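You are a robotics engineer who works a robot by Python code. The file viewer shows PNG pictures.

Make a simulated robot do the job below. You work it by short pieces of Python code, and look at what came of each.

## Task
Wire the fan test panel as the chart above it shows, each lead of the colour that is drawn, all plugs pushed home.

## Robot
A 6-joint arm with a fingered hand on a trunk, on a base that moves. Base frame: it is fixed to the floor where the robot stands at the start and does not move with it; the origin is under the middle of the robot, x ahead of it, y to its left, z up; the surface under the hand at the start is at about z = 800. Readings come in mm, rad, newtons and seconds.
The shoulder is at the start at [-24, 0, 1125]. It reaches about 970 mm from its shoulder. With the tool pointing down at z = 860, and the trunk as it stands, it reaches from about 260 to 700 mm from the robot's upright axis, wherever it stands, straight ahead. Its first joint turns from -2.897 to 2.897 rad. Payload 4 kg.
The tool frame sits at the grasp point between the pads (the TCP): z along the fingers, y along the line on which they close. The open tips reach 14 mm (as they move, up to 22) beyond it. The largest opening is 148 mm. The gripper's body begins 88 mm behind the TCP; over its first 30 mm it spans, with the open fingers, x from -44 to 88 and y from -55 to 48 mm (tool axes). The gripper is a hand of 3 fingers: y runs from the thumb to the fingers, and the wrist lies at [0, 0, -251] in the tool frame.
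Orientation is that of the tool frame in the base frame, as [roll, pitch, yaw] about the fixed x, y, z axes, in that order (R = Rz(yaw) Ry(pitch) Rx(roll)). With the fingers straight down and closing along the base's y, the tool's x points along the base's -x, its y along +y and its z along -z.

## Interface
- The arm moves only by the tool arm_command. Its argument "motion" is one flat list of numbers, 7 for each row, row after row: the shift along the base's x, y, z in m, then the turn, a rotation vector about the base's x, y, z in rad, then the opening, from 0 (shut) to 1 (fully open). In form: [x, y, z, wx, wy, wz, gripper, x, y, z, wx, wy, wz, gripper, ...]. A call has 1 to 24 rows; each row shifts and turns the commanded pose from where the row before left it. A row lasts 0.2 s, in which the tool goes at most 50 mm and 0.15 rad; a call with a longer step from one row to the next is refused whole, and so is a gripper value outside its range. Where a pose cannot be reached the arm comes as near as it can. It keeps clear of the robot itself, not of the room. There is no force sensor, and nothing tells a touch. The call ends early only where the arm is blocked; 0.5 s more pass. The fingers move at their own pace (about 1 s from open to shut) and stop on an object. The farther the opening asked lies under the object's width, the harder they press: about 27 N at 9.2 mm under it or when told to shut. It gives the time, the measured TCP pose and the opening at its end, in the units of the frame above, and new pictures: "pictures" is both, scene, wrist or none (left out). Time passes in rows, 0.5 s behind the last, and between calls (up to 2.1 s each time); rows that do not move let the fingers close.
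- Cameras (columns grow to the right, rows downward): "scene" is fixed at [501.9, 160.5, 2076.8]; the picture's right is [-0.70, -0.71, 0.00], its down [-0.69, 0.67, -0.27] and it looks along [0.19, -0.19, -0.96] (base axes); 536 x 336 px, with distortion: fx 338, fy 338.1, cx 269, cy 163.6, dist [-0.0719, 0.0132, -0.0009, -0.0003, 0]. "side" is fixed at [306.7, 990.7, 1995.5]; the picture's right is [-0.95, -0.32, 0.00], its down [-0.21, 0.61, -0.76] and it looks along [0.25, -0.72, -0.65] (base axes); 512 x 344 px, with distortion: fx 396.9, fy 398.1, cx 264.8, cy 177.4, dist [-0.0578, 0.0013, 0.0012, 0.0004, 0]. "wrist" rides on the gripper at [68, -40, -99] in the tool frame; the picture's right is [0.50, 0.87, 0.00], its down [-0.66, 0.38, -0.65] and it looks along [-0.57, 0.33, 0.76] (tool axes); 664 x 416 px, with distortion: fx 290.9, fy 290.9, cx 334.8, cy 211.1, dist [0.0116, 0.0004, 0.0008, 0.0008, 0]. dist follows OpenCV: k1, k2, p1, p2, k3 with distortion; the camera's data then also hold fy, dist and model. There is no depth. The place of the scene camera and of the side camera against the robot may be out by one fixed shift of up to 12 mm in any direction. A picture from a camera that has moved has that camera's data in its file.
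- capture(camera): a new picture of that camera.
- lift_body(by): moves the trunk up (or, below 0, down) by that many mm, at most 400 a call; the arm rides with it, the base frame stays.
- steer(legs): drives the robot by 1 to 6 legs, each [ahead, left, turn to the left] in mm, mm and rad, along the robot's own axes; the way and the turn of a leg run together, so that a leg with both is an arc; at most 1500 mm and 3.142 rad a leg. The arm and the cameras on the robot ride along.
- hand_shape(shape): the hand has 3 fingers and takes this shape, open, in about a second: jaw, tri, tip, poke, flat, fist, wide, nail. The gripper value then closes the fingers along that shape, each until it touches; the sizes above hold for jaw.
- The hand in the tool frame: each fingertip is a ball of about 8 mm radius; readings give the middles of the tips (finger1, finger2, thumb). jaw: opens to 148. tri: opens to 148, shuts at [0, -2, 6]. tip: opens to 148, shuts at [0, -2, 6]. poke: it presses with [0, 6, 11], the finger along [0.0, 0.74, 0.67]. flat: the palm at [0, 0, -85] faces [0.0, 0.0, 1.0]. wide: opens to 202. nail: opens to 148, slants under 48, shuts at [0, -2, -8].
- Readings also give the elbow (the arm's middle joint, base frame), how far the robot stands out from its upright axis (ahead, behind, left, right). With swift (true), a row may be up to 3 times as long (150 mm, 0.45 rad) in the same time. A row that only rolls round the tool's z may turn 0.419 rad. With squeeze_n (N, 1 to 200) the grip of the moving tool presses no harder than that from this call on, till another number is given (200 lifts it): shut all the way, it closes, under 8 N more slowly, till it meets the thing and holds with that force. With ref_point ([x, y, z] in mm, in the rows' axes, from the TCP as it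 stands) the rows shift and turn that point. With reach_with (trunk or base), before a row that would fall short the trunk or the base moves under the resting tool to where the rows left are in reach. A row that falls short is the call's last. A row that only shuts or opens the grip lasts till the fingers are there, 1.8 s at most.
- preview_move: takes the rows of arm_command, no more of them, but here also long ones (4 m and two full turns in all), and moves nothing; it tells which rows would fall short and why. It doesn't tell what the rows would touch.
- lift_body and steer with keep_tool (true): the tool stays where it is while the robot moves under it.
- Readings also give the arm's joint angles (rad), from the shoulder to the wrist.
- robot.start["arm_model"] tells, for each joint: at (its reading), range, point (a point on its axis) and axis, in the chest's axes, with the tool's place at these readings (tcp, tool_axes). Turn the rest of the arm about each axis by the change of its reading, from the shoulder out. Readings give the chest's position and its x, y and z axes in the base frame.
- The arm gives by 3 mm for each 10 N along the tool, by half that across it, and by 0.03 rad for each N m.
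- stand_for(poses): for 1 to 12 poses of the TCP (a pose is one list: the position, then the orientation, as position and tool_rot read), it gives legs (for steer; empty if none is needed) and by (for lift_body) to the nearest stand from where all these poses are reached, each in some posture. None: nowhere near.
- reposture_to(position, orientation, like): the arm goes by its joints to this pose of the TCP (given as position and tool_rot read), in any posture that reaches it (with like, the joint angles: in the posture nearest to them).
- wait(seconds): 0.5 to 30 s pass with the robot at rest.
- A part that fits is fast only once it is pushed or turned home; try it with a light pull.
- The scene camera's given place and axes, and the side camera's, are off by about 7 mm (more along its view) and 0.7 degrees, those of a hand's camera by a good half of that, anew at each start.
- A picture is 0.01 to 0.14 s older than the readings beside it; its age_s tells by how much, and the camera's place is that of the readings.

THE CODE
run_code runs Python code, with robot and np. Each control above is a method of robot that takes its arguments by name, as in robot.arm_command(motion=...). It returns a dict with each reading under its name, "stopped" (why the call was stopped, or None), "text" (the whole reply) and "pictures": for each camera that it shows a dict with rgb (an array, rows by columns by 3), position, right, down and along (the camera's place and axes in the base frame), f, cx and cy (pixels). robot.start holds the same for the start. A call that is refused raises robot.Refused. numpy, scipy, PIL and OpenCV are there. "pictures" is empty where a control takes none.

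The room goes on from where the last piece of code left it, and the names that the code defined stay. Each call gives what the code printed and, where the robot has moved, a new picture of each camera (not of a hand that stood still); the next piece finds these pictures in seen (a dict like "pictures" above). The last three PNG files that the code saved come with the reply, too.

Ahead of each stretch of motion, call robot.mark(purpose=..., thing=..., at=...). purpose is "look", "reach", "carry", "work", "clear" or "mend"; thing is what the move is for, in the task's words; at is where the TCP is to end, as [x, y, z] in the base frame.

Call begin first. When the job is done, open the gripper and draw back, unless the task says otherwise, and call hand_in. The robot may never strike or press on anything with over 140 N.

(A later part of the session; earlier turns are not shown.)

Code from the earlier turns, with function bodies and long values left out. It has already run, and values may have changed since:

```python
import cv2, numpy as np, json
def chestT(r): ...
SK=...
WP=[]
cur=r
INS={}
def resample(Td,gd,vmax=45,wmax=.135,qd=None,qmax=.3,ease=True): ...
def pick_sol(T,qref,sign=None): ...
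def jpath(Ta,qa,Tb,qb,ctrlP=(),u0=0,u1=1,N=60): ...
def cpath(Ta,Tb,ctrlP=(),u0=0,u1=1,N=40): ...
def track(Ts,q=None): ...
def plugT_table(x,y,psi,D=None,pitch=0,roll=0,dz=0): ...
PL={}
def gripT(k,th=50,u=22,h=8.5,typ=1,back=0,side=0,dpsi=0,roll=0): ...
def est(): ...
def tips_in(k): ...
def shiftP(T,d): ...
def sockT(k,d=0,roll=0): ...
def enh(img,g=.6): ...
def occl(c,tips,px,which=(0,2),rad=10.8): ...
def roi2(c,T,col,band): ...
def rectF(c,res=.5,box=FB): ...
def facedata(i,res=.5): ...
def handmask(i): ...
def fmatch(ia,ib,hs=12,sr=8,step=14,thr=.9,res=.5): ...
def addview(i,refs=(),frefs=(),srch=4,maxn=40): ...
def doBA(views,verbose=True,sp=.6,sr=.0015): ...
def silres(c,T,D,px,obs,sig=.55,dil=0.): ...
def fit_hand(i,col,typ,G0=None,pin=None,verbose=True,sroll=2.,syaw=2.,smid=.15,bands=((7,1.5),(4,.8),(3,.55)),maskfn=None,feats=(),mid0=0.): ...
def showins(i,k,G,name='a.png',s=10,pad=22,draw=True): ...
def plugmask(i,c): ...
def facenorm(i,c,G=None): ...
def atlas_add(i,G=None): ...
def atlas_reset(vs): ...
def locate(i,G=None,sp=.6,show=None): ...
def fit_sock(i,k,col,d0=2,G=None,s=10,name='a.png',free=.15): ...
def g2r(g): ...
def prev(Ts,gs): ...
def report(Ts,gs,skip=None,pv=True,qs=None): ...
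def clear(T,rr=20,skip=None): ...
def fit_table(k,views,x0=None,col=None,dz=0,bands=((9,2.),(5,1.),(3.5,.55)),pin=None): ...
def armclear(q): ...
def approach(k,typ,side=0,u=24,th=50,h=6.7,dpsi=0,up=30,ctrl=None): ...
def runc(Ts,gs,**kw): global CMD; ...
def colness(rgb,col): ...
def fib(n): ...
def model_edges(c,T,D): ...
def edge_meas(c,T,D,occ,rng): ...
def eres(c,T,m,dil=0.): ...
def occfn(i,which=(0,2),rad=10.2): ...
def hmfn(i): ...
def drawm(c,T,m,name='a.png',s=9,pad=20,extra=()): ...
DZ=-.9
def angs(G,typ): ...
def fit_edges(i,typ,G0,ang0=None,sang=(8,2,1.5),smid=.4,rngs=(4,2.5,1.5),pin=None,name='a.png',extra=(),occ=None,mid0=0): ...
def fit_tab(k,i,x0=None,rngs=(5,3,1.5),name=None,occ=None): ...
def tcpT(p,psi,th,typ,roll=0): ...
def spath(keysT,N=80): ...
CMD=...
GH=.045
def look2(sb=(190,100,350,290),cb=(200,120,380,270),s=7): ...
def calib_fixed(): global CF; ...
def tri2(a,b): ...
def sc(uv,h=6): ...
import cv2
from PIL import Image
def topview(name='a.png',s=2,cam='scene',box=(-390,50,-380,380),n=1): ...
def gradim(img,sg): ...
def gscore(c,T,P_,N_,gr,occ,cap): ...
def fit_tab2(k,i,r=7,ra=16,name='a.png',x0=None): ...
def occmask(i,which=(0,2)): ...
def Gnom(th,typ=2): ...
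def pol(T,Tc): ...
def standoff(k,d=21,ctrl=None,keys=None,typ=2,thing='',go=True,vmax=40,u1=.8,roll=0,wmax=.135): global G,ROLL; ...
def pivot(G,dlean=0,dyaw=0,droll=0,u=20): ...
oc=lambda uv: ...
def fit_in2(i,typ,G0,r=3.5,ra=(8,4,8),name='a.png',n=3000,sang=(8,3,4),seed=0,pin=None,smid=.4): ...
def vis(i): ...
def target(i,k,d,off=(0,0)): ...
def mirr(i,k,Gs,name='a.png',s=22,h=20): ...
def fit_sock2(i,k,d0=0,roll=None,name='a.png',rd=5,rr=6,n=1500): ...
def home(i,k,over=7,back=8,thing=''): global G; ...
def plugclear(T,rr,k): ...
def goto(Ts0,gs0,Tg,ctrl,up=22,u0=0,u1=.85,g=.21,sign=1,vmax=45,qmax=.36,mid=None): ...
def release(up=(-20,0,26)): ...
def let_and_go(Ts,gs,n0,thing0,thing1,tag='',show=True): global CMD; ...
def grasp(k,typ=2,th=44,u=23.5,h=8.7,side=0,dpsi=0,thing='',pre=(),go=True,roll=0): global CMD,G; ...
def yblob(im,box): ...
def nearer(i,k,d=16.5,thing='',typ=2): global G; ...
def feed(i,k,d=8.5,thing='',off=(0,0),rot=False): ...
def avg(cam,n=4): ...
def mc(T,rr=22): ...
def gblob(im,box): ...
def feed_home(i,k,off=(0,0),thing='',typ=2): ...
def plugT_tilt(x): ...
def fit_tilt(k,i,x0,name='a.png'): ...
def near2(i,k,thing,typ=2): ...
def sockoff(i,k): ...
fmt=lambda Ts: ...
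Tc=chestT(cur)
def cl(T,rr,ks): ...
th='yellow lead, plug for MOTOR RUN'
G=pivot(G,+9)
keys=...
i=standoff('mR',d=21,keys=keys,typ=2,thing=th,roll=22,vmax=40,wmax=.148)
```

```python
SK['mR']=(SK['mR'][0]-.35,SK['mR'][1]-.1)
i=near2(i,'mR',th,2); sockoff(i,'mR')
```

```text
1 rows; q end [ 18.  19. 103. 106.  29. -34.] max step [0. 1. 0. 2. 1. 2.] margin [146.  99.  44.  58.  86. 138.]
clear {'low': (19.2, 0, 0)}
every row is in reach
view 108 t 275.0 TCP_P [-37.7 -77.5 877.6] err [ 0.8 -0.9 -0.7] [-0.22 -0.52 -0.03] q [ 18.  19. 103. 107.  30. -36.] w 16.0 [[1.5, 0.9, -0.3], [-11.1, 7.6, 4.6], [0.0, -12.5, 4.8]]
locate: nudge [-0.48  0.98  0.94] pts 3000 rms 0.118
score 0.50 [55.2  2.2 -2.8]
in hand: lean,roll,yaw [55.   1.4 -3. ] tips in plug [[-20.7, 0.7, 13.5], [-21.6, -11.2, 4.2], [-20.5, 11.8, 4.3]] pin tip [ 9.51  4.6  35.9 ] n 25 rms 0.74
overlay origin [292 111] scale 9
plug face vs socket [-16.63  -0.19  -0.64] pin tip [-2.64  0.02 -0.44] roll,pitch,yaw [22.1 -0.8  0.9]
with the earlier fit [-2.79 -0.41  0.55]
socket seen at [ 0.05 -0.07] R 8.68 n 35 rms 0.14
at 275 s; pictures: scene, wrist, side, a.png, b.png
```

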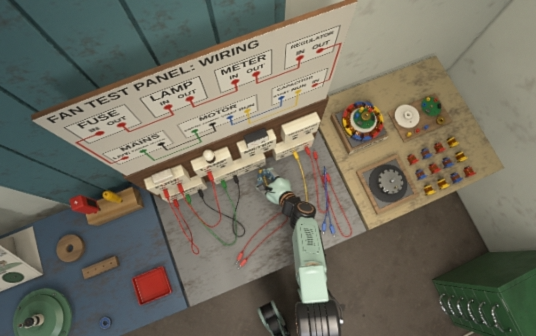

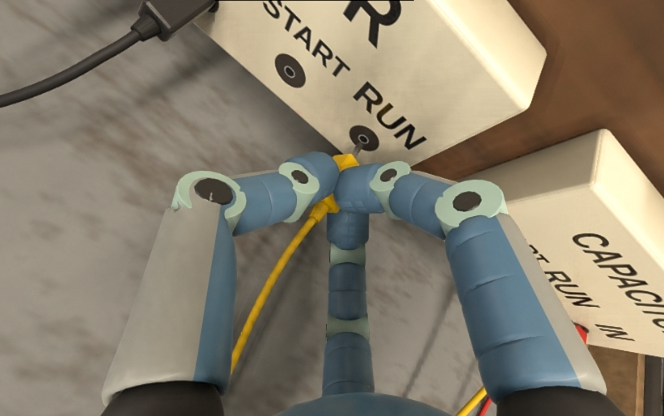

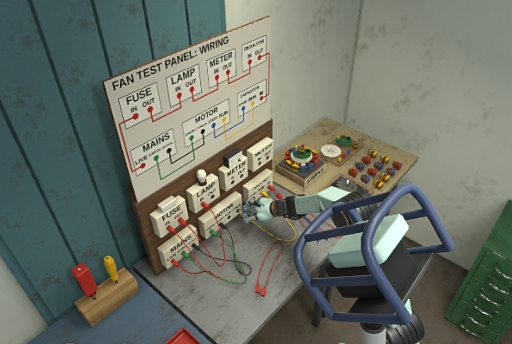

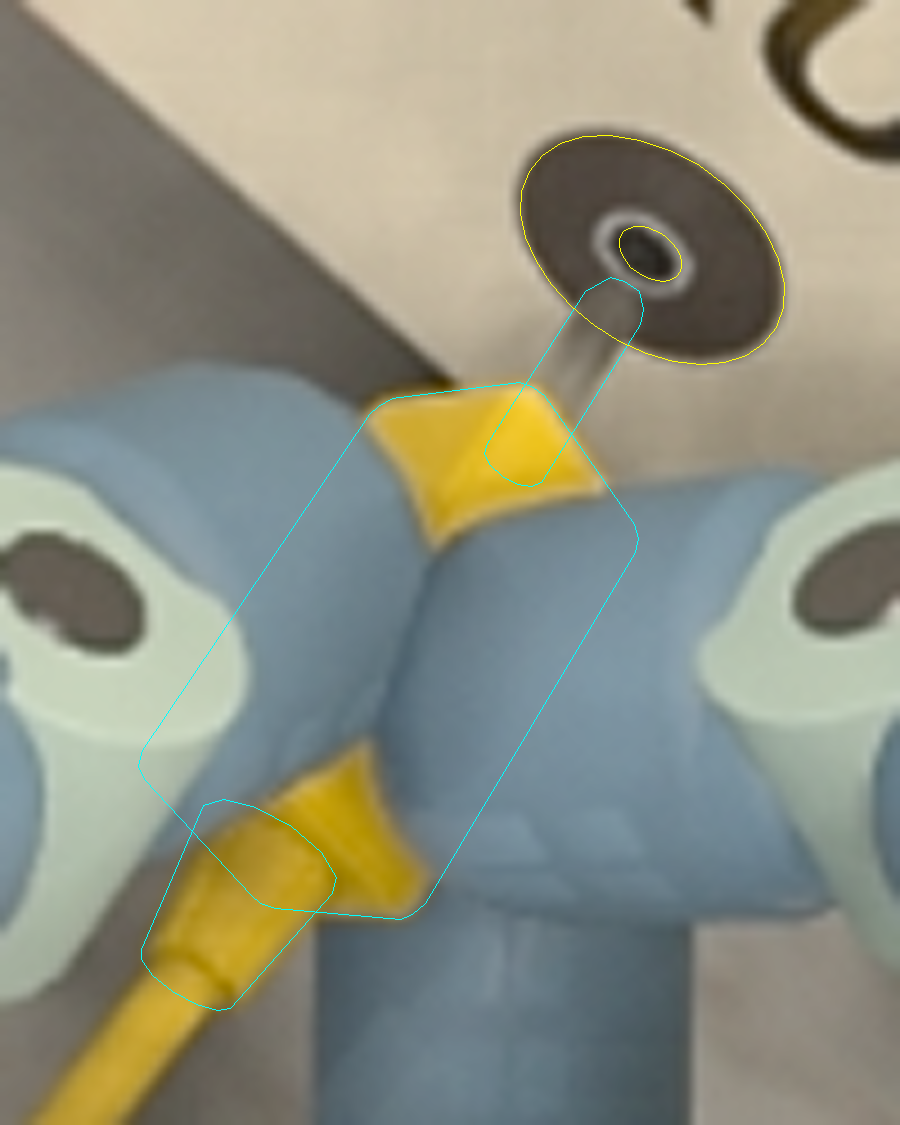

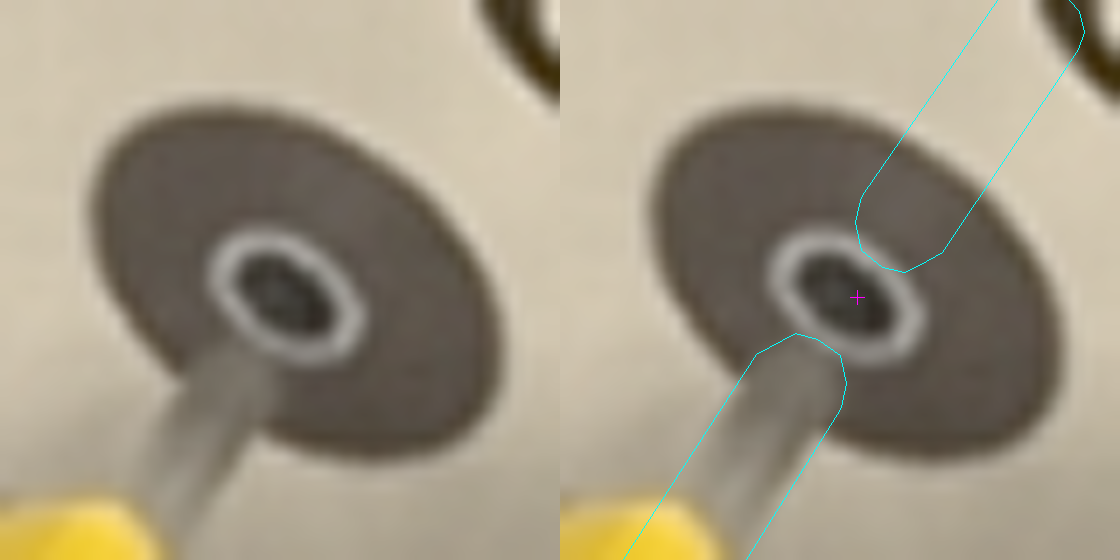

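```python
i=feed_home(i,'mR',(.1,0),th,2)
```

```text
4 rows; q end [ 18.  20. 101. 105.  29. -33.] max step [0. 0. 1. 2. 0. 2.] margin [146.  98.  45.  58.  86. 138.]
clear {'low': (11.1, 0, 3)}
every row is in reach
view 109 t 276.2 TCP_P [-31.  -77.8 878.8] err [-0.6 -1.3  0.1] [-0.22 -0.5   0.17] q [ 18.  20. 101. 106.  29. -34.] w 16.0 [[2.2, 1.0, -1.3], [-11.1, 7.6, 4.6], [-0.5, -11.7, 4.1]]
locate: nudge [-0.36  0.76  0.62] pts 2659 rms 0.117
overlay origin [292 120] scale 9
plug face vs socket [-9.78 -0.62  0.25] pin tip [ 4.22 -0.37  0.44] roll,pitch,yaw [22.1 -0.8  1. ]
score 0.47 [51.2  0.2 -5.8]
in hand: lean,roll,yaw [55.5  1.5 -4. ] tips in plug [[-21.3, 1.1, 14.9], [-21.9, -10.9, 4.4], [-21.0, 11.1, 4.9]] pin tip [ 9.31  4.06 36.19] n 24 rms 0.66
lag -1.3 face now [-9.8 -0.4 -0.1]
7 rows; q end [ 17.  21.  99. 104.  29. -31.] max step [0. 1. 2. 2. 1. 3.] margin [147.  96.  47.  60.  86. 141.]
clear {'low': (-4.8, 0, 2), 'board': (31.2, 0, 2)}
every row is in reach
view 110 t 278.1 TCP_P [-22.  -76.6 879.4] err [ 1.  -0.1  0.6] [-0.2  -0.6   0.05] q [ 17.  21.  99. 105.  29. -33.] w 16.9 [[2.2, 1.0, -1.3], [-11.1, 7.6, 4.6], [0.2, -13.1, 4.7]]
locate: nudge [0.27 0.31 0.3 ] pts 2247 rms 0.106
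by the hand [-0.1  0.1  0.6]
plug in mR gap -0.05 off 0.11 -0.03 roll 23.8 pitch -0.8 yaw 0.3 n 17 rms 0.65
overlay origin [285 121] scale 9
at 278 s; pictures: scene, wrist, side, a.png
```

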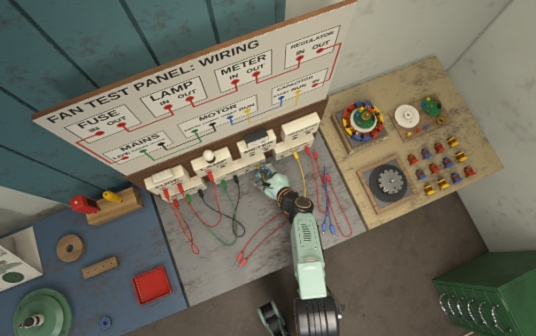

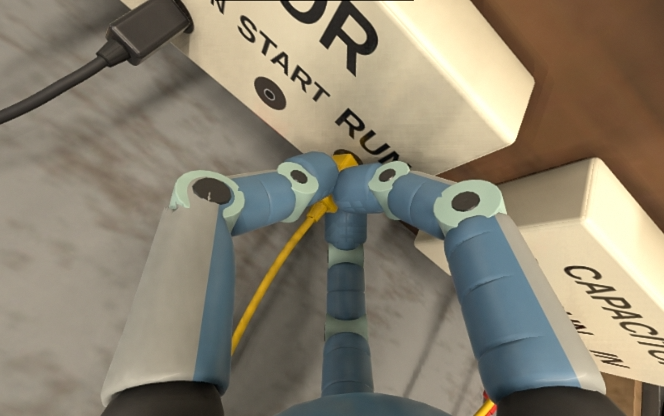

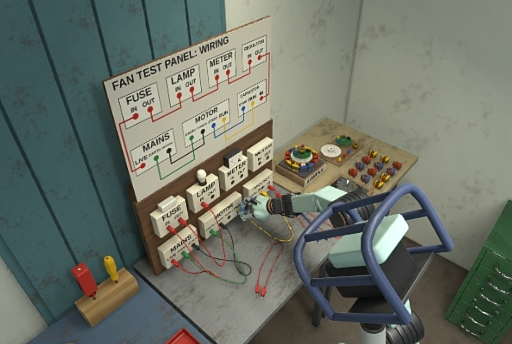

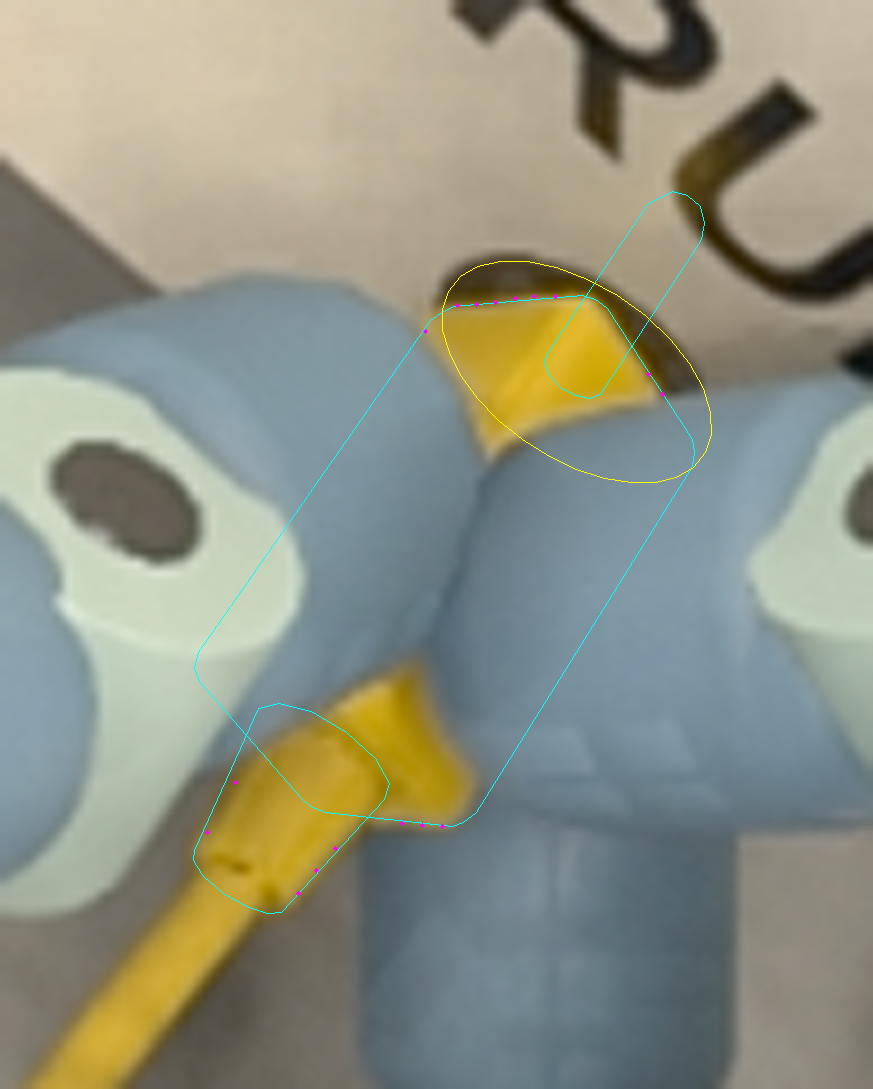

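```python
INS['mR']='Y'
topview('a.png',s=3.3,n=8,box=(-380,30,-360,-130))
topview('b.png',s=3.3,n=8,cam='side',box=(-380,30,-360,-130))
# earlier wrist views of this corner
ims=[WP[105]['cam']['rgb'][180:416,220:560],WP[97]['cam']['rgb'][0:236,324:664]]
Image.fromarray(np.vstack([cv2.resize(x,None,fx=3,fy=3,interpolation=cv2.INTER_CUBIC) for x in ims])).save('c.png')
```

```text
at 278 s; pictures: a.png, b.png, c.png
```

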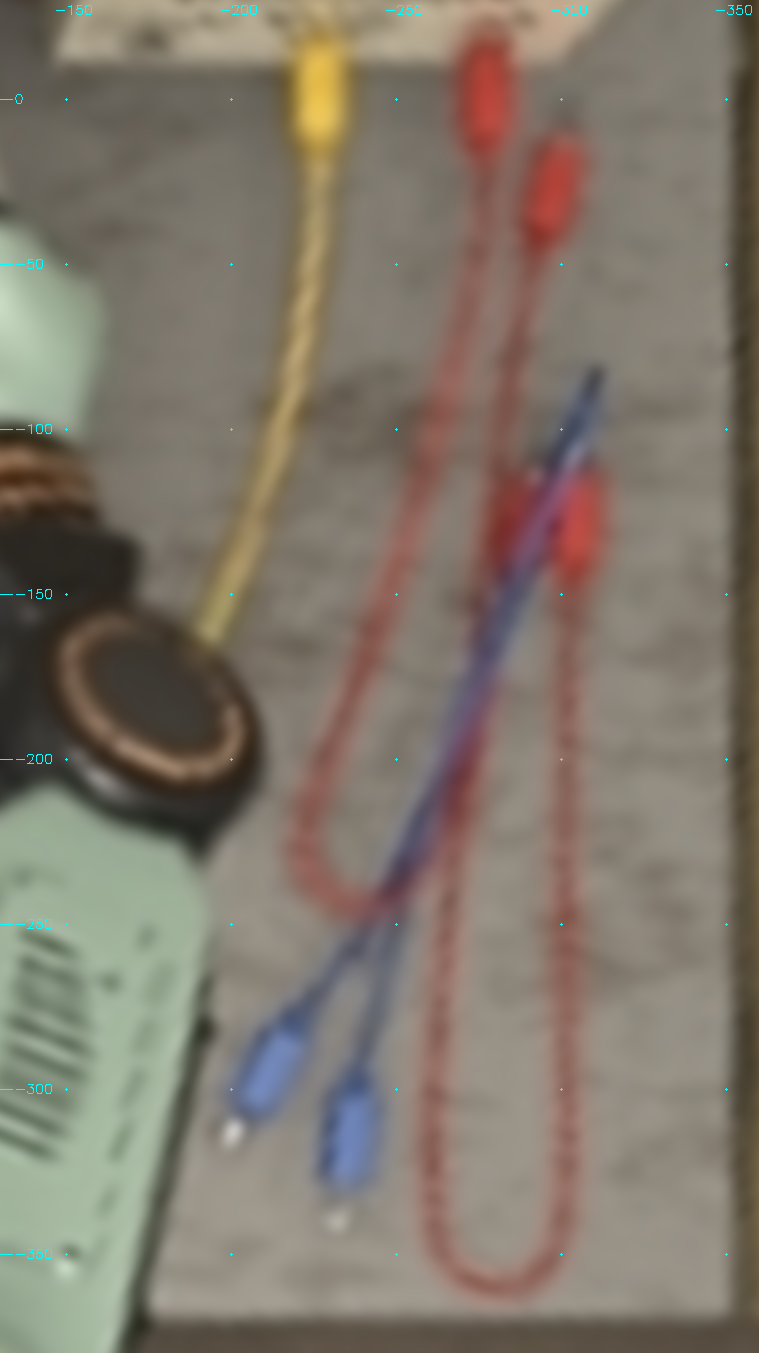

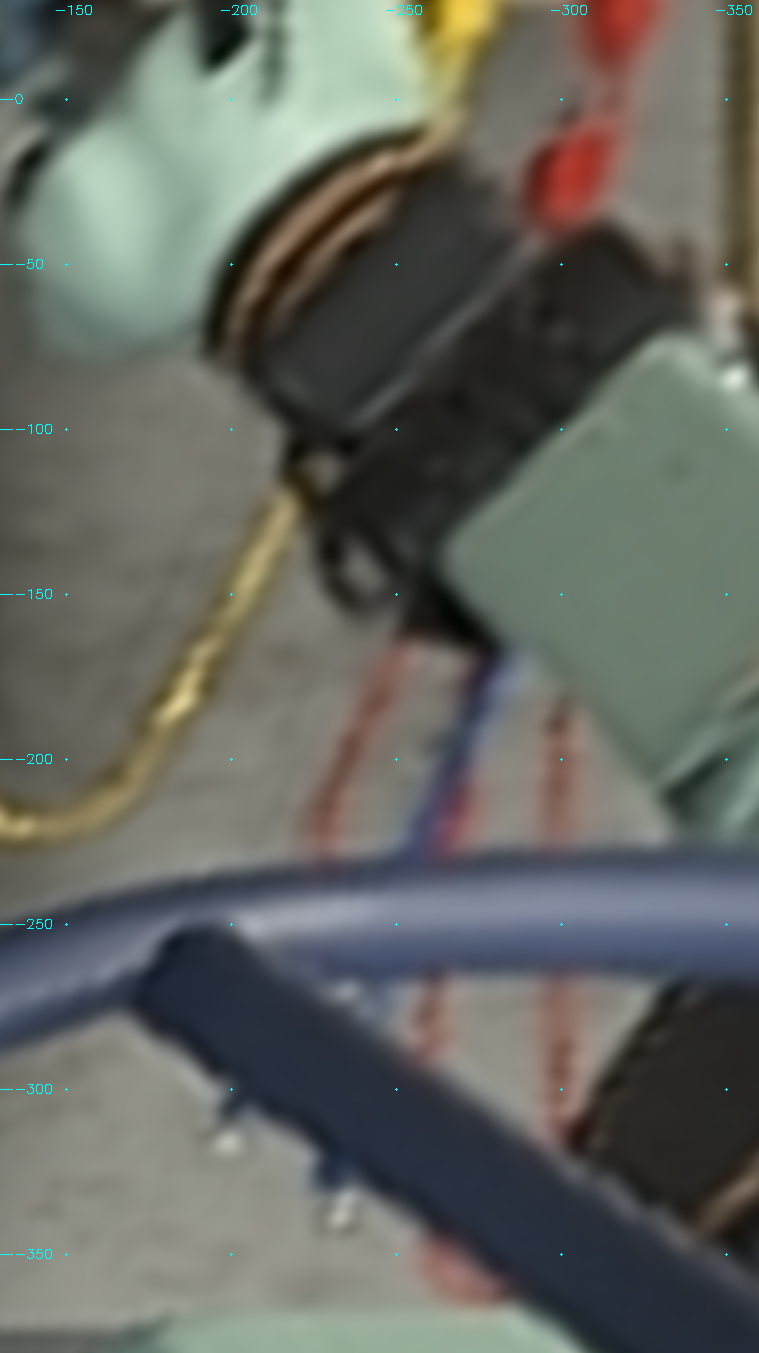

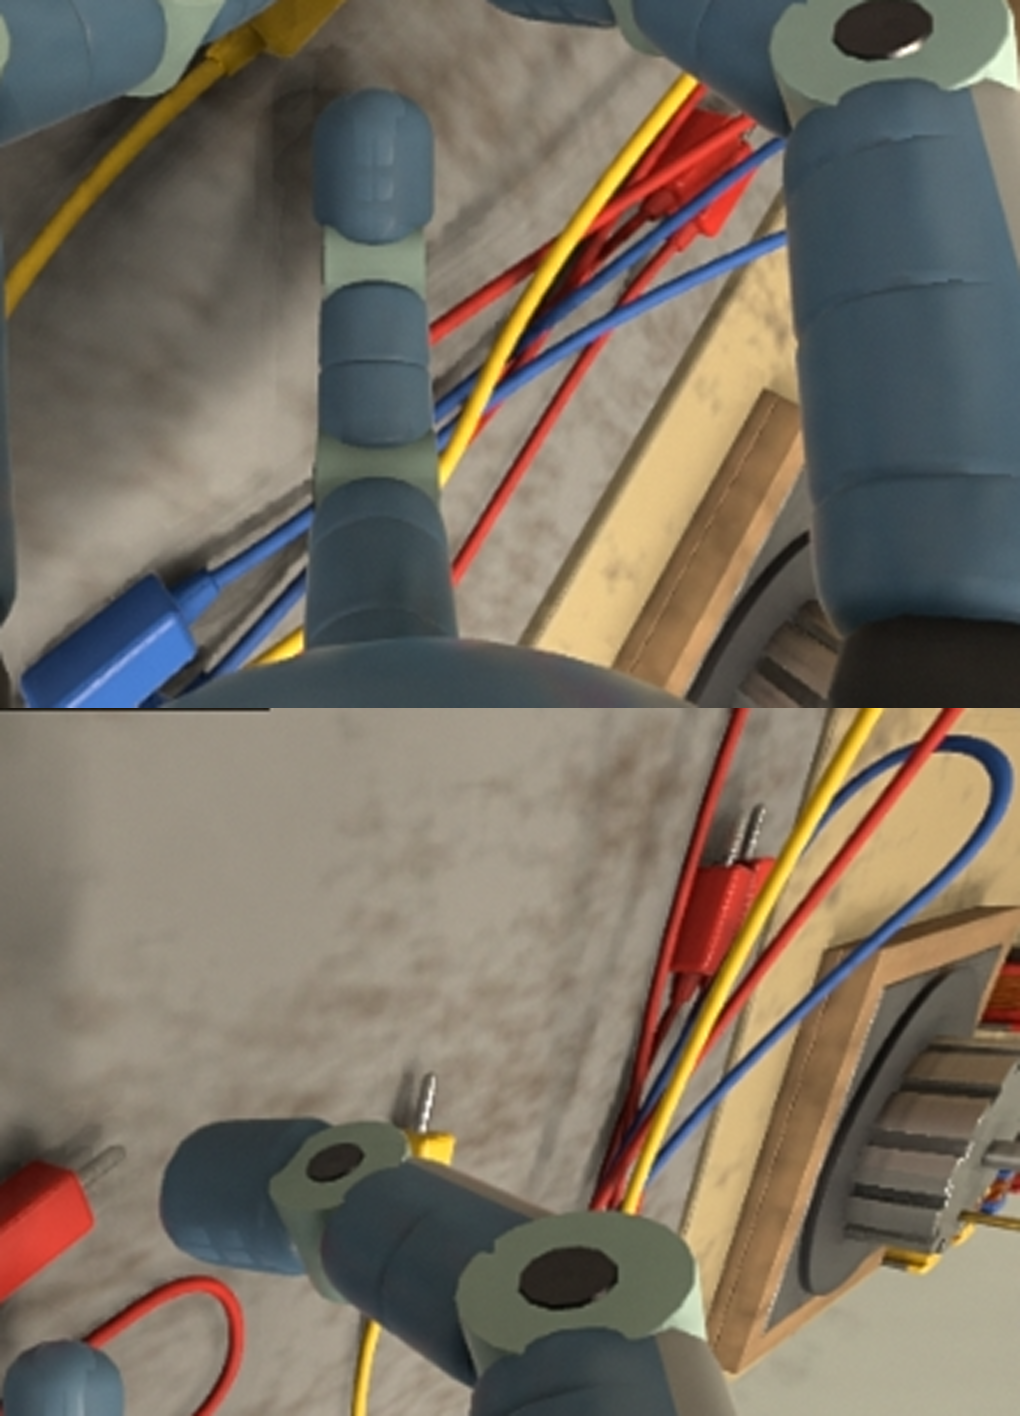

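```python
PL['Ba']=np.array([-306.,-205.,150.]); PL['Bb']=np.array([-331.,-234.,174.])
Tc=chestT(cur)
for th_ in (36,40,43):
    for dpsi in (-12,-6,0):
        T=gripT('Ba',th=th_,u=24,h=8.7,typ=2,dpsi=dpsi,side=-2); print(th_,dpsi,pol(T,Tc),mc(T),plugclear(T,21,'Bb'))
for p,psi,t in [([-300,-210,860],145,42),([-345,-200,980],125,40),([-365,-200,1120],95,40),([-320,-215,1280],50,45),([-290,-215,1350],25,52),([-175,-115,1355],10,58),([-60,-15,1350],0,62)]:
    print(p,pol(tcpT(p,psi,t,2),Tc))
Ts0,gs0=release()
Tg=gripT('Ba',th=42,u=23.5,h=26,typ=2,back=6,dpsi=-6)
Ts,gs=goto(Ts0,gs0,Tg,[[-170,-110,950],[-290,-190,960]],up=16,u1=.92)
print(fmt(Ts)); print([pol(T,Tc) for T in Ts]); report(Ts,gs)
qs=track(Ts); print([armclear(q) for q in qs[-8:]])
```

```text
36 -12 100/12/-114 ('right', (77.4, 33)) (-2.6, 21)
36 -6 101/9/-118 ('right', (85.2, 33)) (-3.1, 20)
36 0 101/6/-122 ('right', (90.5, 34)) (-3.6, 20)
40 -12 105/12/-114 ('right', (63.1, 33)) (-3.1, 21)
40 -6 106/9/-118 ('right', (71.7, 33)) (-3.2, 20)
40 0 106/6/-122 ('right', (81.7, 33)) (-3.6, 20)
43 -12 109/13/-113 ('right', (52.1, 33)) (-3.5, 21)
43 -6 110/9/-117 ('right', (61.3, 33)) (-3.3, 20)
43 0 110/6/-122 ('right', (72.2, 33)) (-3.6, 20)
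[-300, -210, 860] 111/8/-119
[-345, -200, 980] X116/18/-106
[-365, -200, 1120] X127/36/-77
[-320, -215, 1280] X124/68/-18
[-290, -215, 1350] 108/71/3
[-175, -115, 1355] 74/47/21
[-60, -15, 1350] 58/6/55
[[-23, -76, 879], [-29, -76, 880], [-49, -86, 904], [-66, -90, 910], [-88, -96, 918], [-106, -102, 923], [-122, -107, 927], [-137, -112, 930], [-150, -118, 933], [-162, -123, 935], [-173, -128, 936], [-183, -134, 937], [-193, -139, 937], [-203, -144, 937], [-212, -149, 936], [-220, -154, 935], [-229, -160, 934], [-237, -165, 931], [-245, -170, 929], [-252, -176, 925], [-259, -182, 920], [-266, -188, 914], [-273, -195, 906], [-279, -202, 895], [-283, -211, 875], [-284, -217, 855], [-284, -217, 844], [-284, -217, 839]]
['29/104/-31', '29/104/-32', '30/100/-28', '33/97/-31', '37/93/-35', '41/88/-40', '45/84/-44', '49/80/-48', '53/75/-52', '57/71/-56', '61/67/-61', '64/63/-65', '68/59/-69', '72/55/-73', '76/51/-77', '79/47/-80', '83/43/-84', '87/39/-88', '90/35/-92', '94/30/-96', '98/26/-100', '102/22/-105', '106/18/-109', '110/13/-113', '114/9/-117', '114/9/-117', '113/9/-117', '112/9/-117']
28 rows; q end [  32.   44.   56.    9.  112. -117.] max step [3. 5. 4. 4. 4. 4.] margin [124.  74.  39.  60.   1.  55.]
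clear {'table': (20.7, 10, 27), 'low': (3.5, 0, 0), 'board': (39.5, 0, 0), 'mR': (-4.4, 20, 0)}
every row is in reach
[({1: 144.2, -1: 177.9}, array([0.66, 0.69, 0.3 ])), ({1: 127.7, -1: 160.8}, array([0.63, 0.74, 0.24])), ({1: 110.6, -1: 142.6}, array([0.61, 0.78, 0.17])), ({1: 92.9, -1: 123.4}, array([0.58, 0.81, 0.1 ])), ({1: 74.6, -1: 104.1}, array([0.55, 0.84, 0.04])), ({1: 70.9, -1: 102.3}, array([0.56, 0.83, 0.03])), ({1: 70.9, -1: 102.3}, array([0.56, 0.83, 0.03])), ({1: 70.9, -1: 102.3}, array([0.56, 0.83, 0.03]))]
at 278 s; pictures: scene, wrist, side
```

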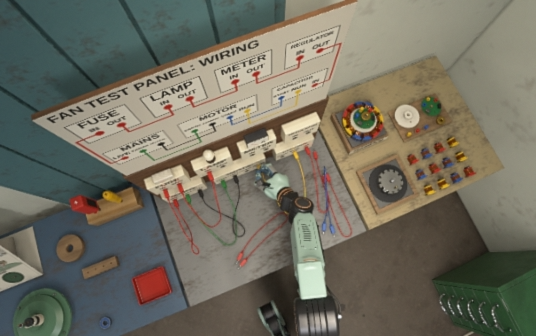

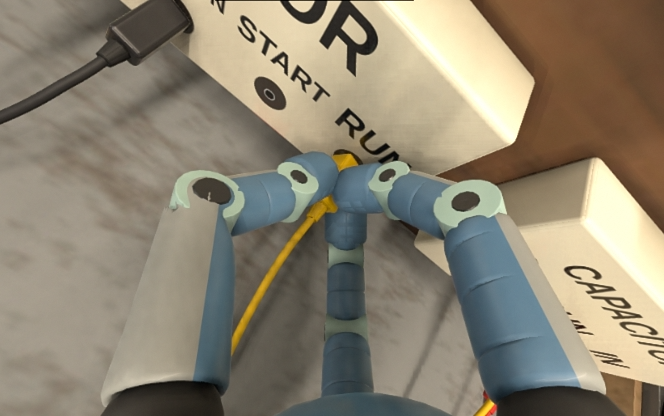

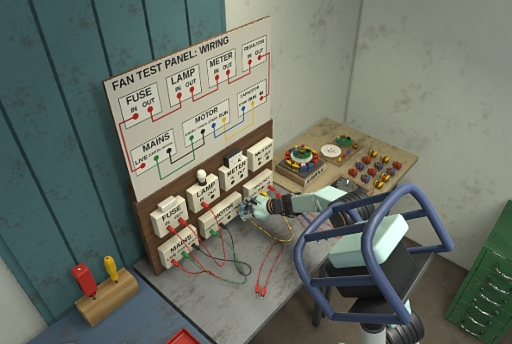

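```python
Tg=gripT('Ba',th=39.5,u=23.5,h=26,typ=2,back=6,dpsi=-4,side=-1)
Ta=Ts0[-1]; qa=track(Ts0)[-1]; T1=shiftP(Tg,[0,0,16]); qb=pick_sol(T1,qa,1)
Td,qd=jpath(Ta,qa,T1,qb,[[-170,-110,950],[-290,-190,950]],0,.96)
T2,_=resample(Td,np.zeros(len(Td)),vmax=45,wmax=.148,qd=qd,qmax=.36); T2+=[shiftP(Tg,[0,0,5.5]),Tg]
Ts=Ts0+T2; gs=list(gs0)+[.2]*len(T2)
r=let_and_go(Ts,gs,3,'yellow plug in MOTOR RUN','blue lead, plug for CAPACITOR START','over Ba')
if r:
    j,i=r; locate(j); fit_sock2(j,'mR',rd=1,name='b.png'); locate(i); fit_tab2('Ba',i,8,16); print(PL['Ba'],tips_in('Ba'))
```

```text
after letting go {'table': (19.7, 10, 23), 'low': (24.3, 0, 0), 'mR': (19.1, 10, 0)}
26 rows; q end [  31.   41.   58.    8.  109. -119.] max step [3. 5. 4. 5. 4. 5.] margin [124.  77.  39.  60.   5.  53.]
clear {'table': (21.4, 10, 25), 'low': (3.5, 0, 0), 'board': (39.5, 0, 0), 'mR': (-4.4, 20, 0)}
every row is in reach
view 111 t 279.6 TCP_P [-50.1 -87.2 902.9] err [-1.2 -0.9 -0.9] [-0.16 -0.51  0.03] q [ 20.  16. 104. 102.  31. -31.] w 31.9 [[19.4, 11.4, 4.6], [-19.8, 11.4, 5.8], [-0.5, -23.6, 4.8]]
view 112 t 284.7 TCP_P [-285.5 -216.8  838.5] err [-1.5 -0.6 -0.1] [ 0.26  0.29 -0.06] q [  31.   42.   58.    8.  109. -119.] w 29.7 [[19.6, 10.6, 6.3], [-19.8, 11.4, 5.8], [-0.1, -23.5, 6.3]]
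locate: nudge [-0.31  0.34  0.45] pts 1999 rms 0.104
plug in mR gap 0.39 off 0.37 -0.16 roll 21.8 pitch -0.3 yaw 1.1 n 41 rms 0.57
overlay origin [282  94] scale 9
few face points
score 0.46 [-307.  -203.2  150. ]
Ba [-306.7 -204.   150.7] n 49 rms 0.52
overlay origin [257  93] scale 7
[-306.69114259 -203.99434217  150.65919476] [[ -3.7  -0.4  47.6]
 [-31.4 -18.6  26.4]
 [-28.1  21.4  25.7]]
at 285 s; pictures: scene, wrist, side, b.png, a.png
```

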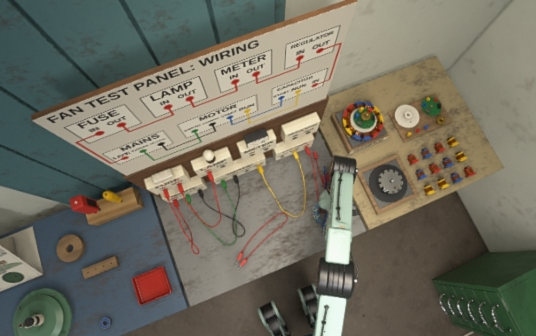

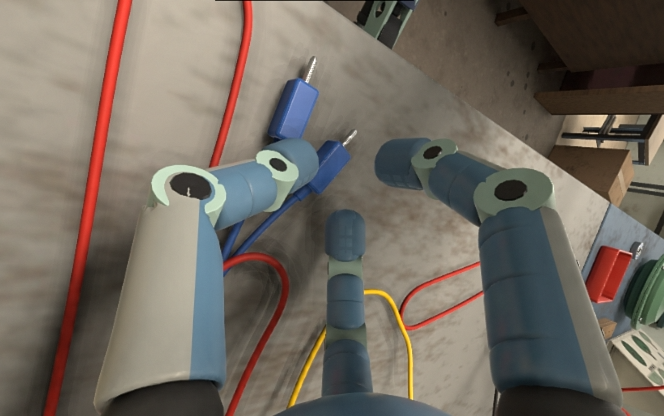

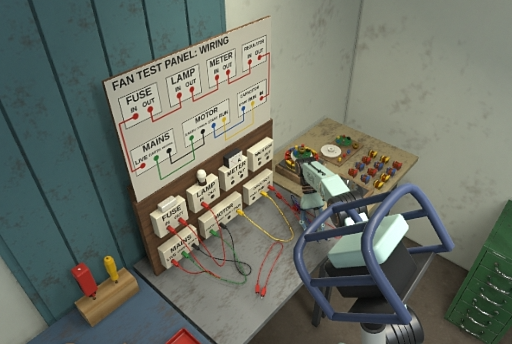

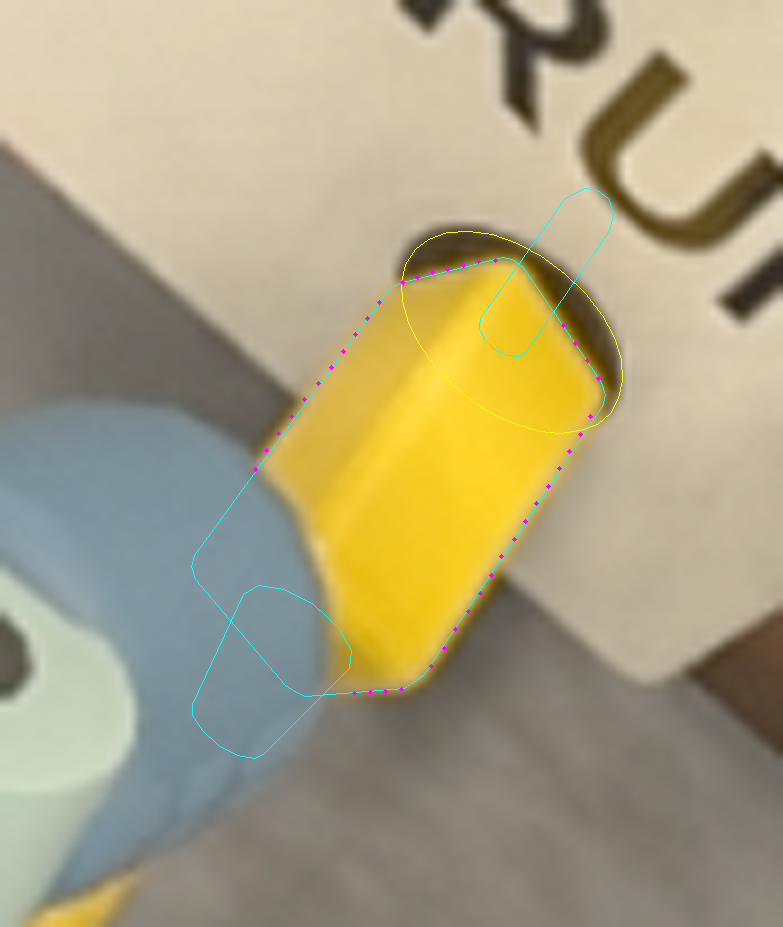

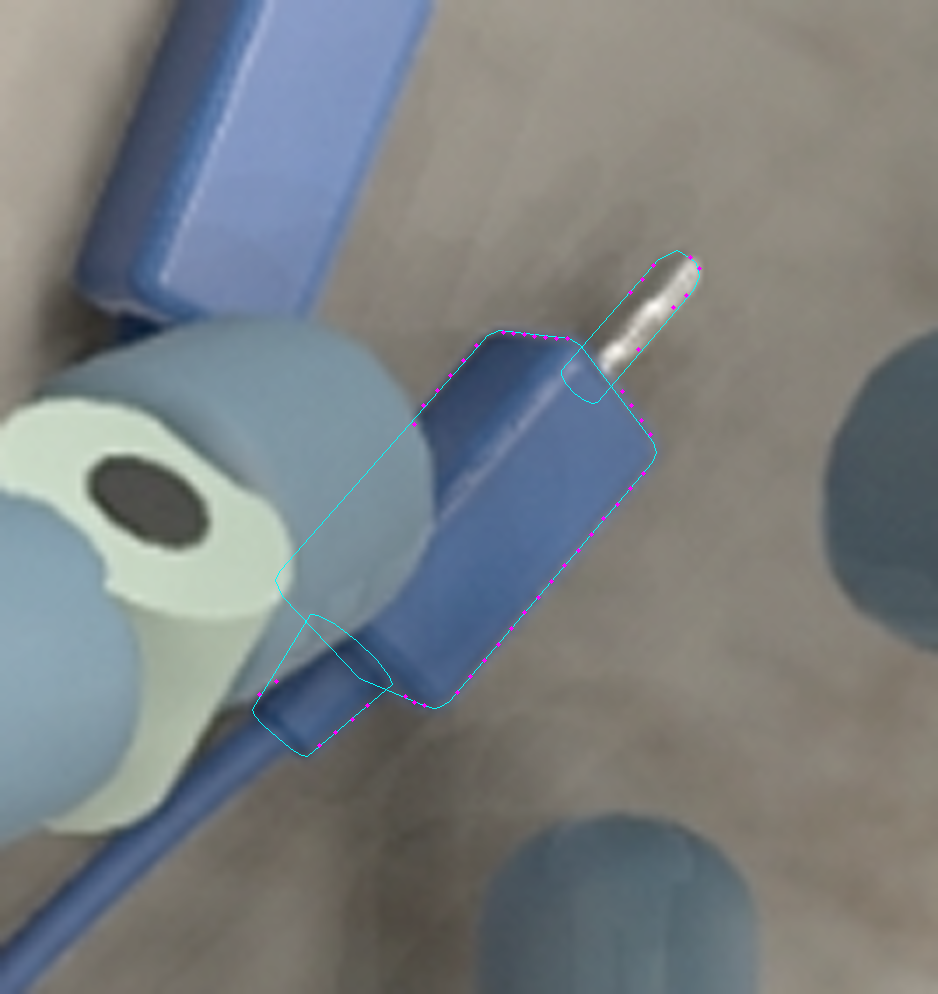

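```python
fit_tab2('Bb',i,8,12,name='a.png')
for g in (.2,.17,.15):
    for side in (0,-2,-4):
        for dpsi in (-6,0):
            T=gripT('Ba',th=42,u=24,h=8.7,typ=2,dpsi=dpsi,side=side); print(g,round(g2r(g),1),side,dpsi,plugclear(T,g2r(g),'Bb'),plugclear(T,g2r(g),'Ba'))
```

```text
score 0.54 [-327.7 -234.   170. ]
Bb [-328.6 -233.5  172. ] n 52 rms 0.76
overlay origin [232  21] scale 7
0.2 18.0 0 -6 (-2.7, 21) (1.2, 20)
0.2 18.0 0 0 (-2.0, 21) (1.3, 20)
0.2 18.0 -2 -6 (-2.6, 21) (-0.8, 20)
0.2 18.0 -2 0 (-1.7, 21) (-0.7, 20)
0.2 18.0 -4 -6 (-2.2, 21) (-2.8, 20)
0.2 18.0 -4 0 (-1.2, 21) (-2.7, 20)
0.17 15.2 0 -6 (-1.9, 21) (-1.4, 20)
0.17 15.2 0 0 (-1.4, 21) (-1.2, 10)
0.17 15.2 -2 -6 (-1.6, 21) (-3.4, 20)
0.17 15.2 -2 0 (-0.9, 21) (-3.1, 20)
0.17 15.2 -4 -6 (-0.7, 21) (-5.3, 20)
0.17 15.2 -4 0 (0.0, 21) (-5.1, 20)
0.15 14.3 0 -6 (-1.7, 21) (-2.1, 20)
0.15 14.3 0 0 (-1.2, 21) (-1.8, 20)
0.15 14.3 -2 -6 (-1.1, 21) (-4.1, 20)
0.15 14.3 -2 0 (-0.5, 21) (-3.8, 20)
0.15 14.3 -4 -6 (-0.2, 21) (-6.0, 20)
0.15 14.3 -4 0 (0.5, 21) (-5.8, 20)
at 285 s; pictures: a.png
```

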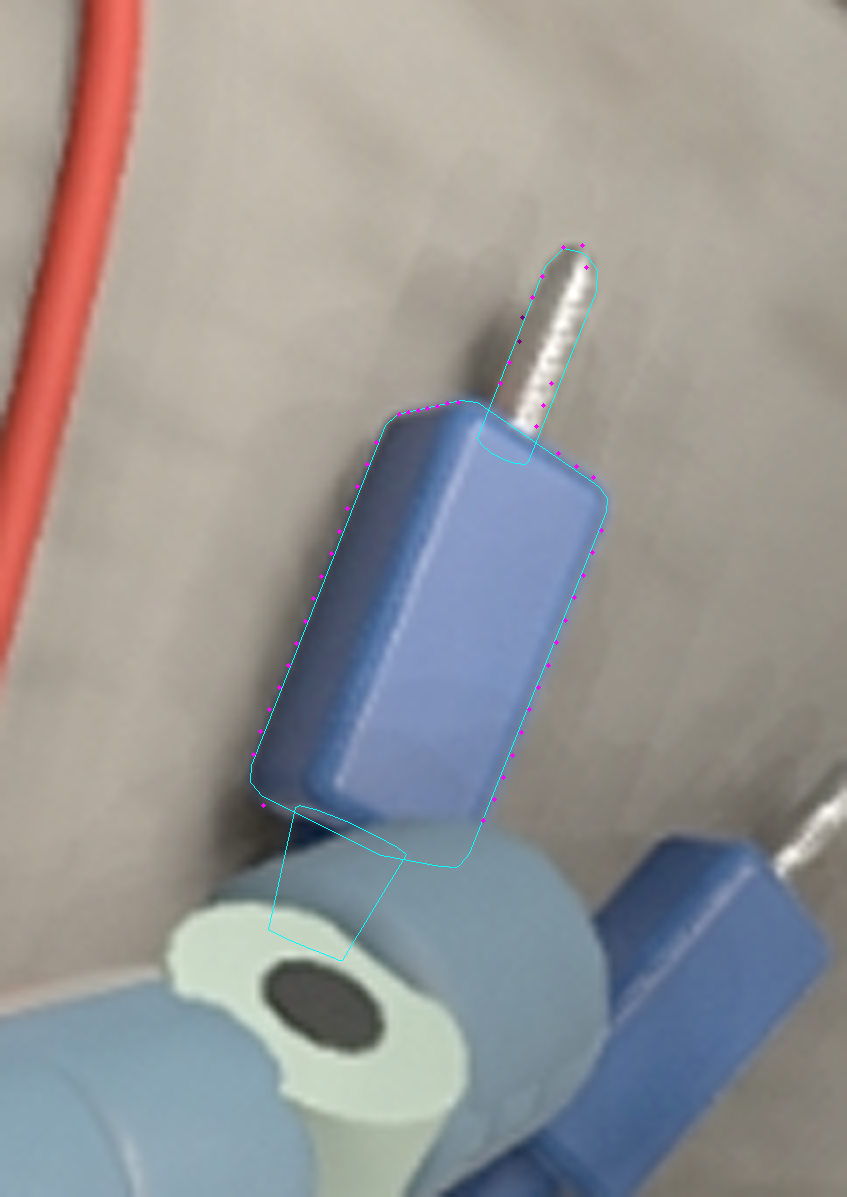

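```python
def grasp(k,typ=2,th=44,u=23.5,h=8.7,side=0,dpsi=0,thing='',pre=(),go=True,roll=0,g=.21):
    global CMD,G
    T0=gripT(k,th=th,u=u,h=h,typ=typ,side=side,dpsi=dpsi,roll=roll); i0=len(WP)-1
    V=vis(i0) if 'fit' in WP[i0] else est()
    Ts=list(pre); Ta=Ts[-1] if Ts else V
    Ts+=resample(cpath(Ta,T0,N=6),np.zeros(6),vmax=12,wmax=.1,ease=False)[0]; gs=[g]*len(Ts)
    Ts+=[shiftP(T0,[0,0,-2]),shiftP(T0,[0,0,-5]),shiftP(T0,[0,0,-5]),shiftP(T0,[0,0,-5])]; gs+=[g,GH,GH,GH]
    Ts=[T@np.linalg.inv(V)@CMD for T in Ts]
    if not report(Ts,gs) or not go: return None
    robot.mark(purpose='reach',thing=thing,at=Ts[-1][:3,3].tolist())
    i=runc(Ts,gs,tag=k+' gripped'); print(tips_in(k))
    G=fit_in2(i,typ,np.linalg.inv(est())@plugT_table(*PL[k],dz=DZ)); return i
th='blue lead, plug for CAPACITOR START'
i=grasp('Ba',typ=2,th=42,u=24,h=8.7,side=-3,dpsi=-1,thing=th,g=.2,pre=[gripT('Ba',th=41,u=24,h=19,typ=2,dpsi=-1,side=-3)])
```

```text
6 rows; q end [  30.   43.   59.    6.  108. -121.] max step [1. 1. 1. 2. 1. 2.] margin [134.  75.  57. 158.   6.  51.]
clear {'table': (0.6, 10, 3)}
every row is in reach
view 113 t 286.3 TCP_P [-286.8 -211.3  817.7] err [-0.3 -1.   1.2] [-0.05  0.4   0.24] q [  30.   44.   58.    6.  109. -121.] w 17.5 [[3.4, 2.6, -2.3], [-10.6, 7.7, 4.1], [-0.3, -12.4, 4.5]]
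[[-19.3  -3.9  22. ]
 [-22.3 -15.2  10.7]
 [-22.6   7.3   9.8]]
score 0.46 [42.   3.5 -5.6]
in hand: lean,roll,yaw [44.3  1.9 -6.2] tips in plug [[-21.3, -0.0, 15.0], [-24.9, -10.7, 3.4], [-23.0, 11.8, 3.1]] pin tip [17.69  7.02 33.05] n 36 rms 0.71
overlay origin [291 113] scale 9
at 286 s; pictures: scene, wrist, side, a.png
```

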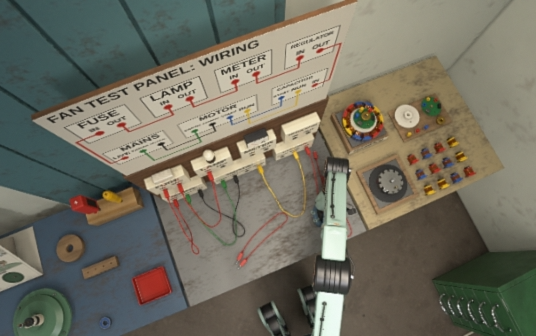

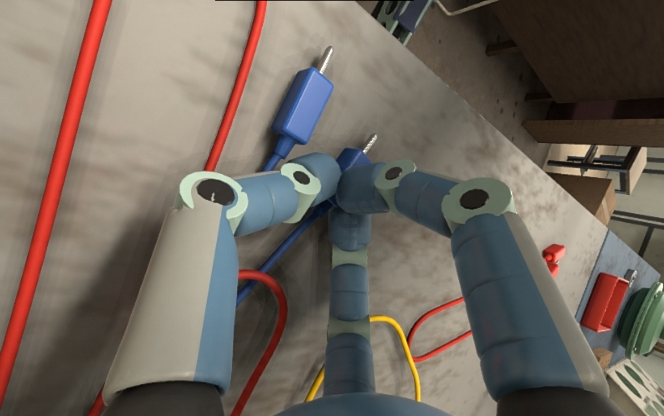

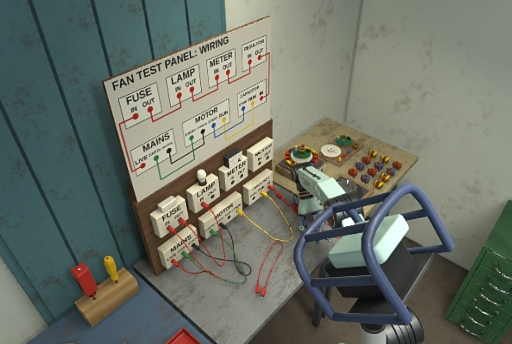

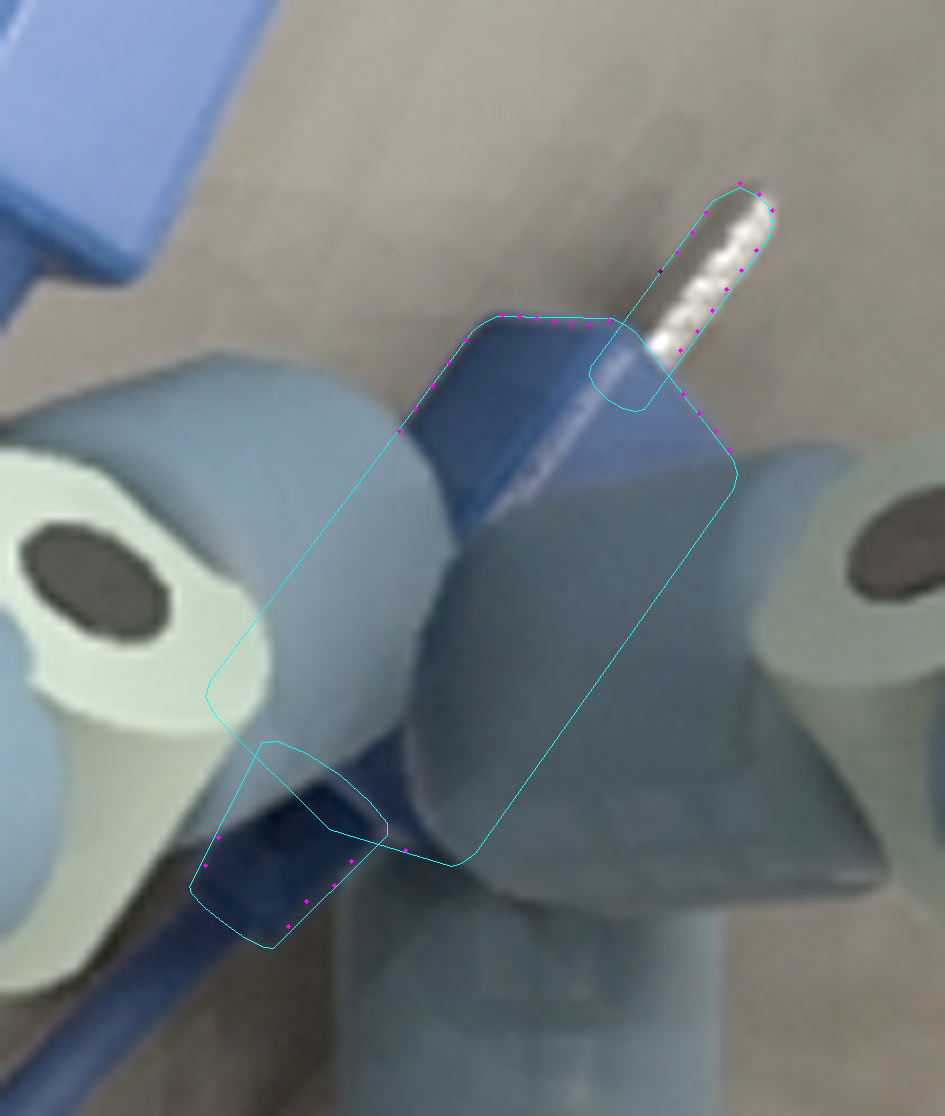

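```python
keys=[tcpT([-302,-204,852],146,39,2),tcpT([-345,-195,950],130,29,2),tcpT([-370,-195,1075],102,22,2),tcpT([-355,-200,1185],65,26,2)]
print([pol(T,Tc) for T in keys])
Td=spath([CMD]+keys); Ts,_=resample(Td,np.zeros(len(Td)),vmax=38,wmax=.148,qd=track(Td)); gs=[GH]*len(Ts)
if report(Ts,gs):
    robot.mark(purpose='carry',thing='blue lead: draw it out from under the red cord',at=Ts[-1][:3,3].tolist())
    i=runc(Ts,gs,tag='apex B')
    topview('a.png',s=2.5,n=4,box=(-390,30,-380,60))
```

```text
['106/8/-119', '101/13/-110', '108/21/-87', 'X117/37/-48']
13 rows; q end [ 57.   6.  59.  37. 117. -48.] max step [3. 7. 6. 4. 3. 9.] margin [107.  79.  57. 127.  -2.  52.]
clear {'table': (20.7, 10, 0)}
would fall short: row 13 (row 13: joint 5 at its end (1 is at the shoulder); short by 14.0 mm and 0.07 rad; the last pose is in reach with the trunk moved by 50.0 mm; with reach_with the robot looks for a place from which the rows are in reach)
at 286 s; pictures: scene, wrist, side
```

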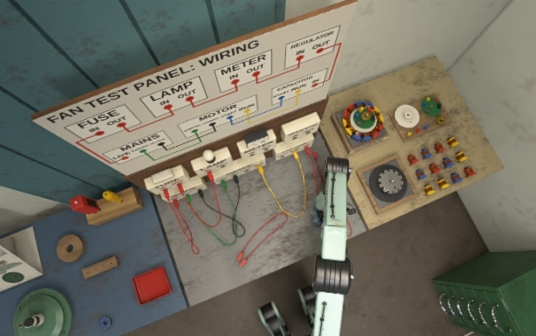

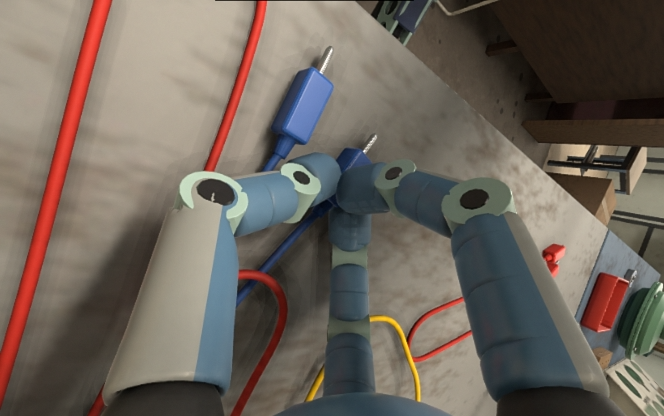

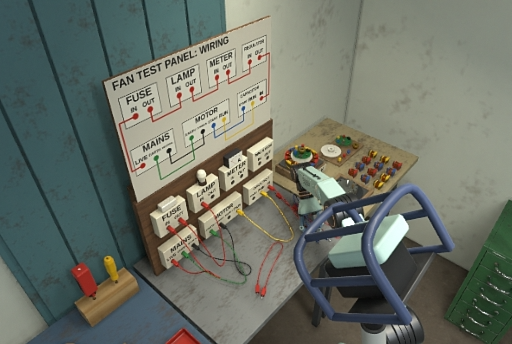

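```python
keys=[tcpT([-302,-204,852],145,39,2),tcpT([-345,-195,950],125,30,2),tcpT([-366,-195,1070],88,25,2),tcpT([-348,-200,1175],42,32,2)]
print([pol(T,Tc) for T in keys])
Td=spath([CMD]+keys); Ts,_=resample(Td,np.zeros(len(Td)),vmax=38,wmax=.148,qd=track(Td)); gs=[GH]*len(Ts)
if report(Ts,gs):
    robot.mark(purpose='carry',thing='blue lead: draw it out from under the red cord',at=Ts[-1][:3,3].tolist())
    i=runc(Ts,gs,tag='apex B')
    topview('a.png',s=2.5,n=4,box=(-390,30,-380,60))
```

```text
['106/8/-119', '102/16/-106', '106/27/-76', '105/44/-33']
15 rows; q end [ 61.  -1.  74.  44. 104. -33.] max step [3. 7. 6. 3. 2. 8.] margin [103.  79.  61. 120.   8.  52.]
clear {'table': (20.9, 10, 0)}
every row is in reach
view 114 t 289.8 TCP_P [-347.3 -199.6 1173.4] err [ 0.7  0.4 -1.6] [ 0.33 -0.28 -0.18] q [ 62.  -2.  75.  45. 104. -33.] w 15.5 [[4.7, 3.0, 0.1], [-11.0, 7.4, 4.5], [-0.3, -12.4, 4.5]]
at 292 s; pictures: scene, wrist, side, a.png
```

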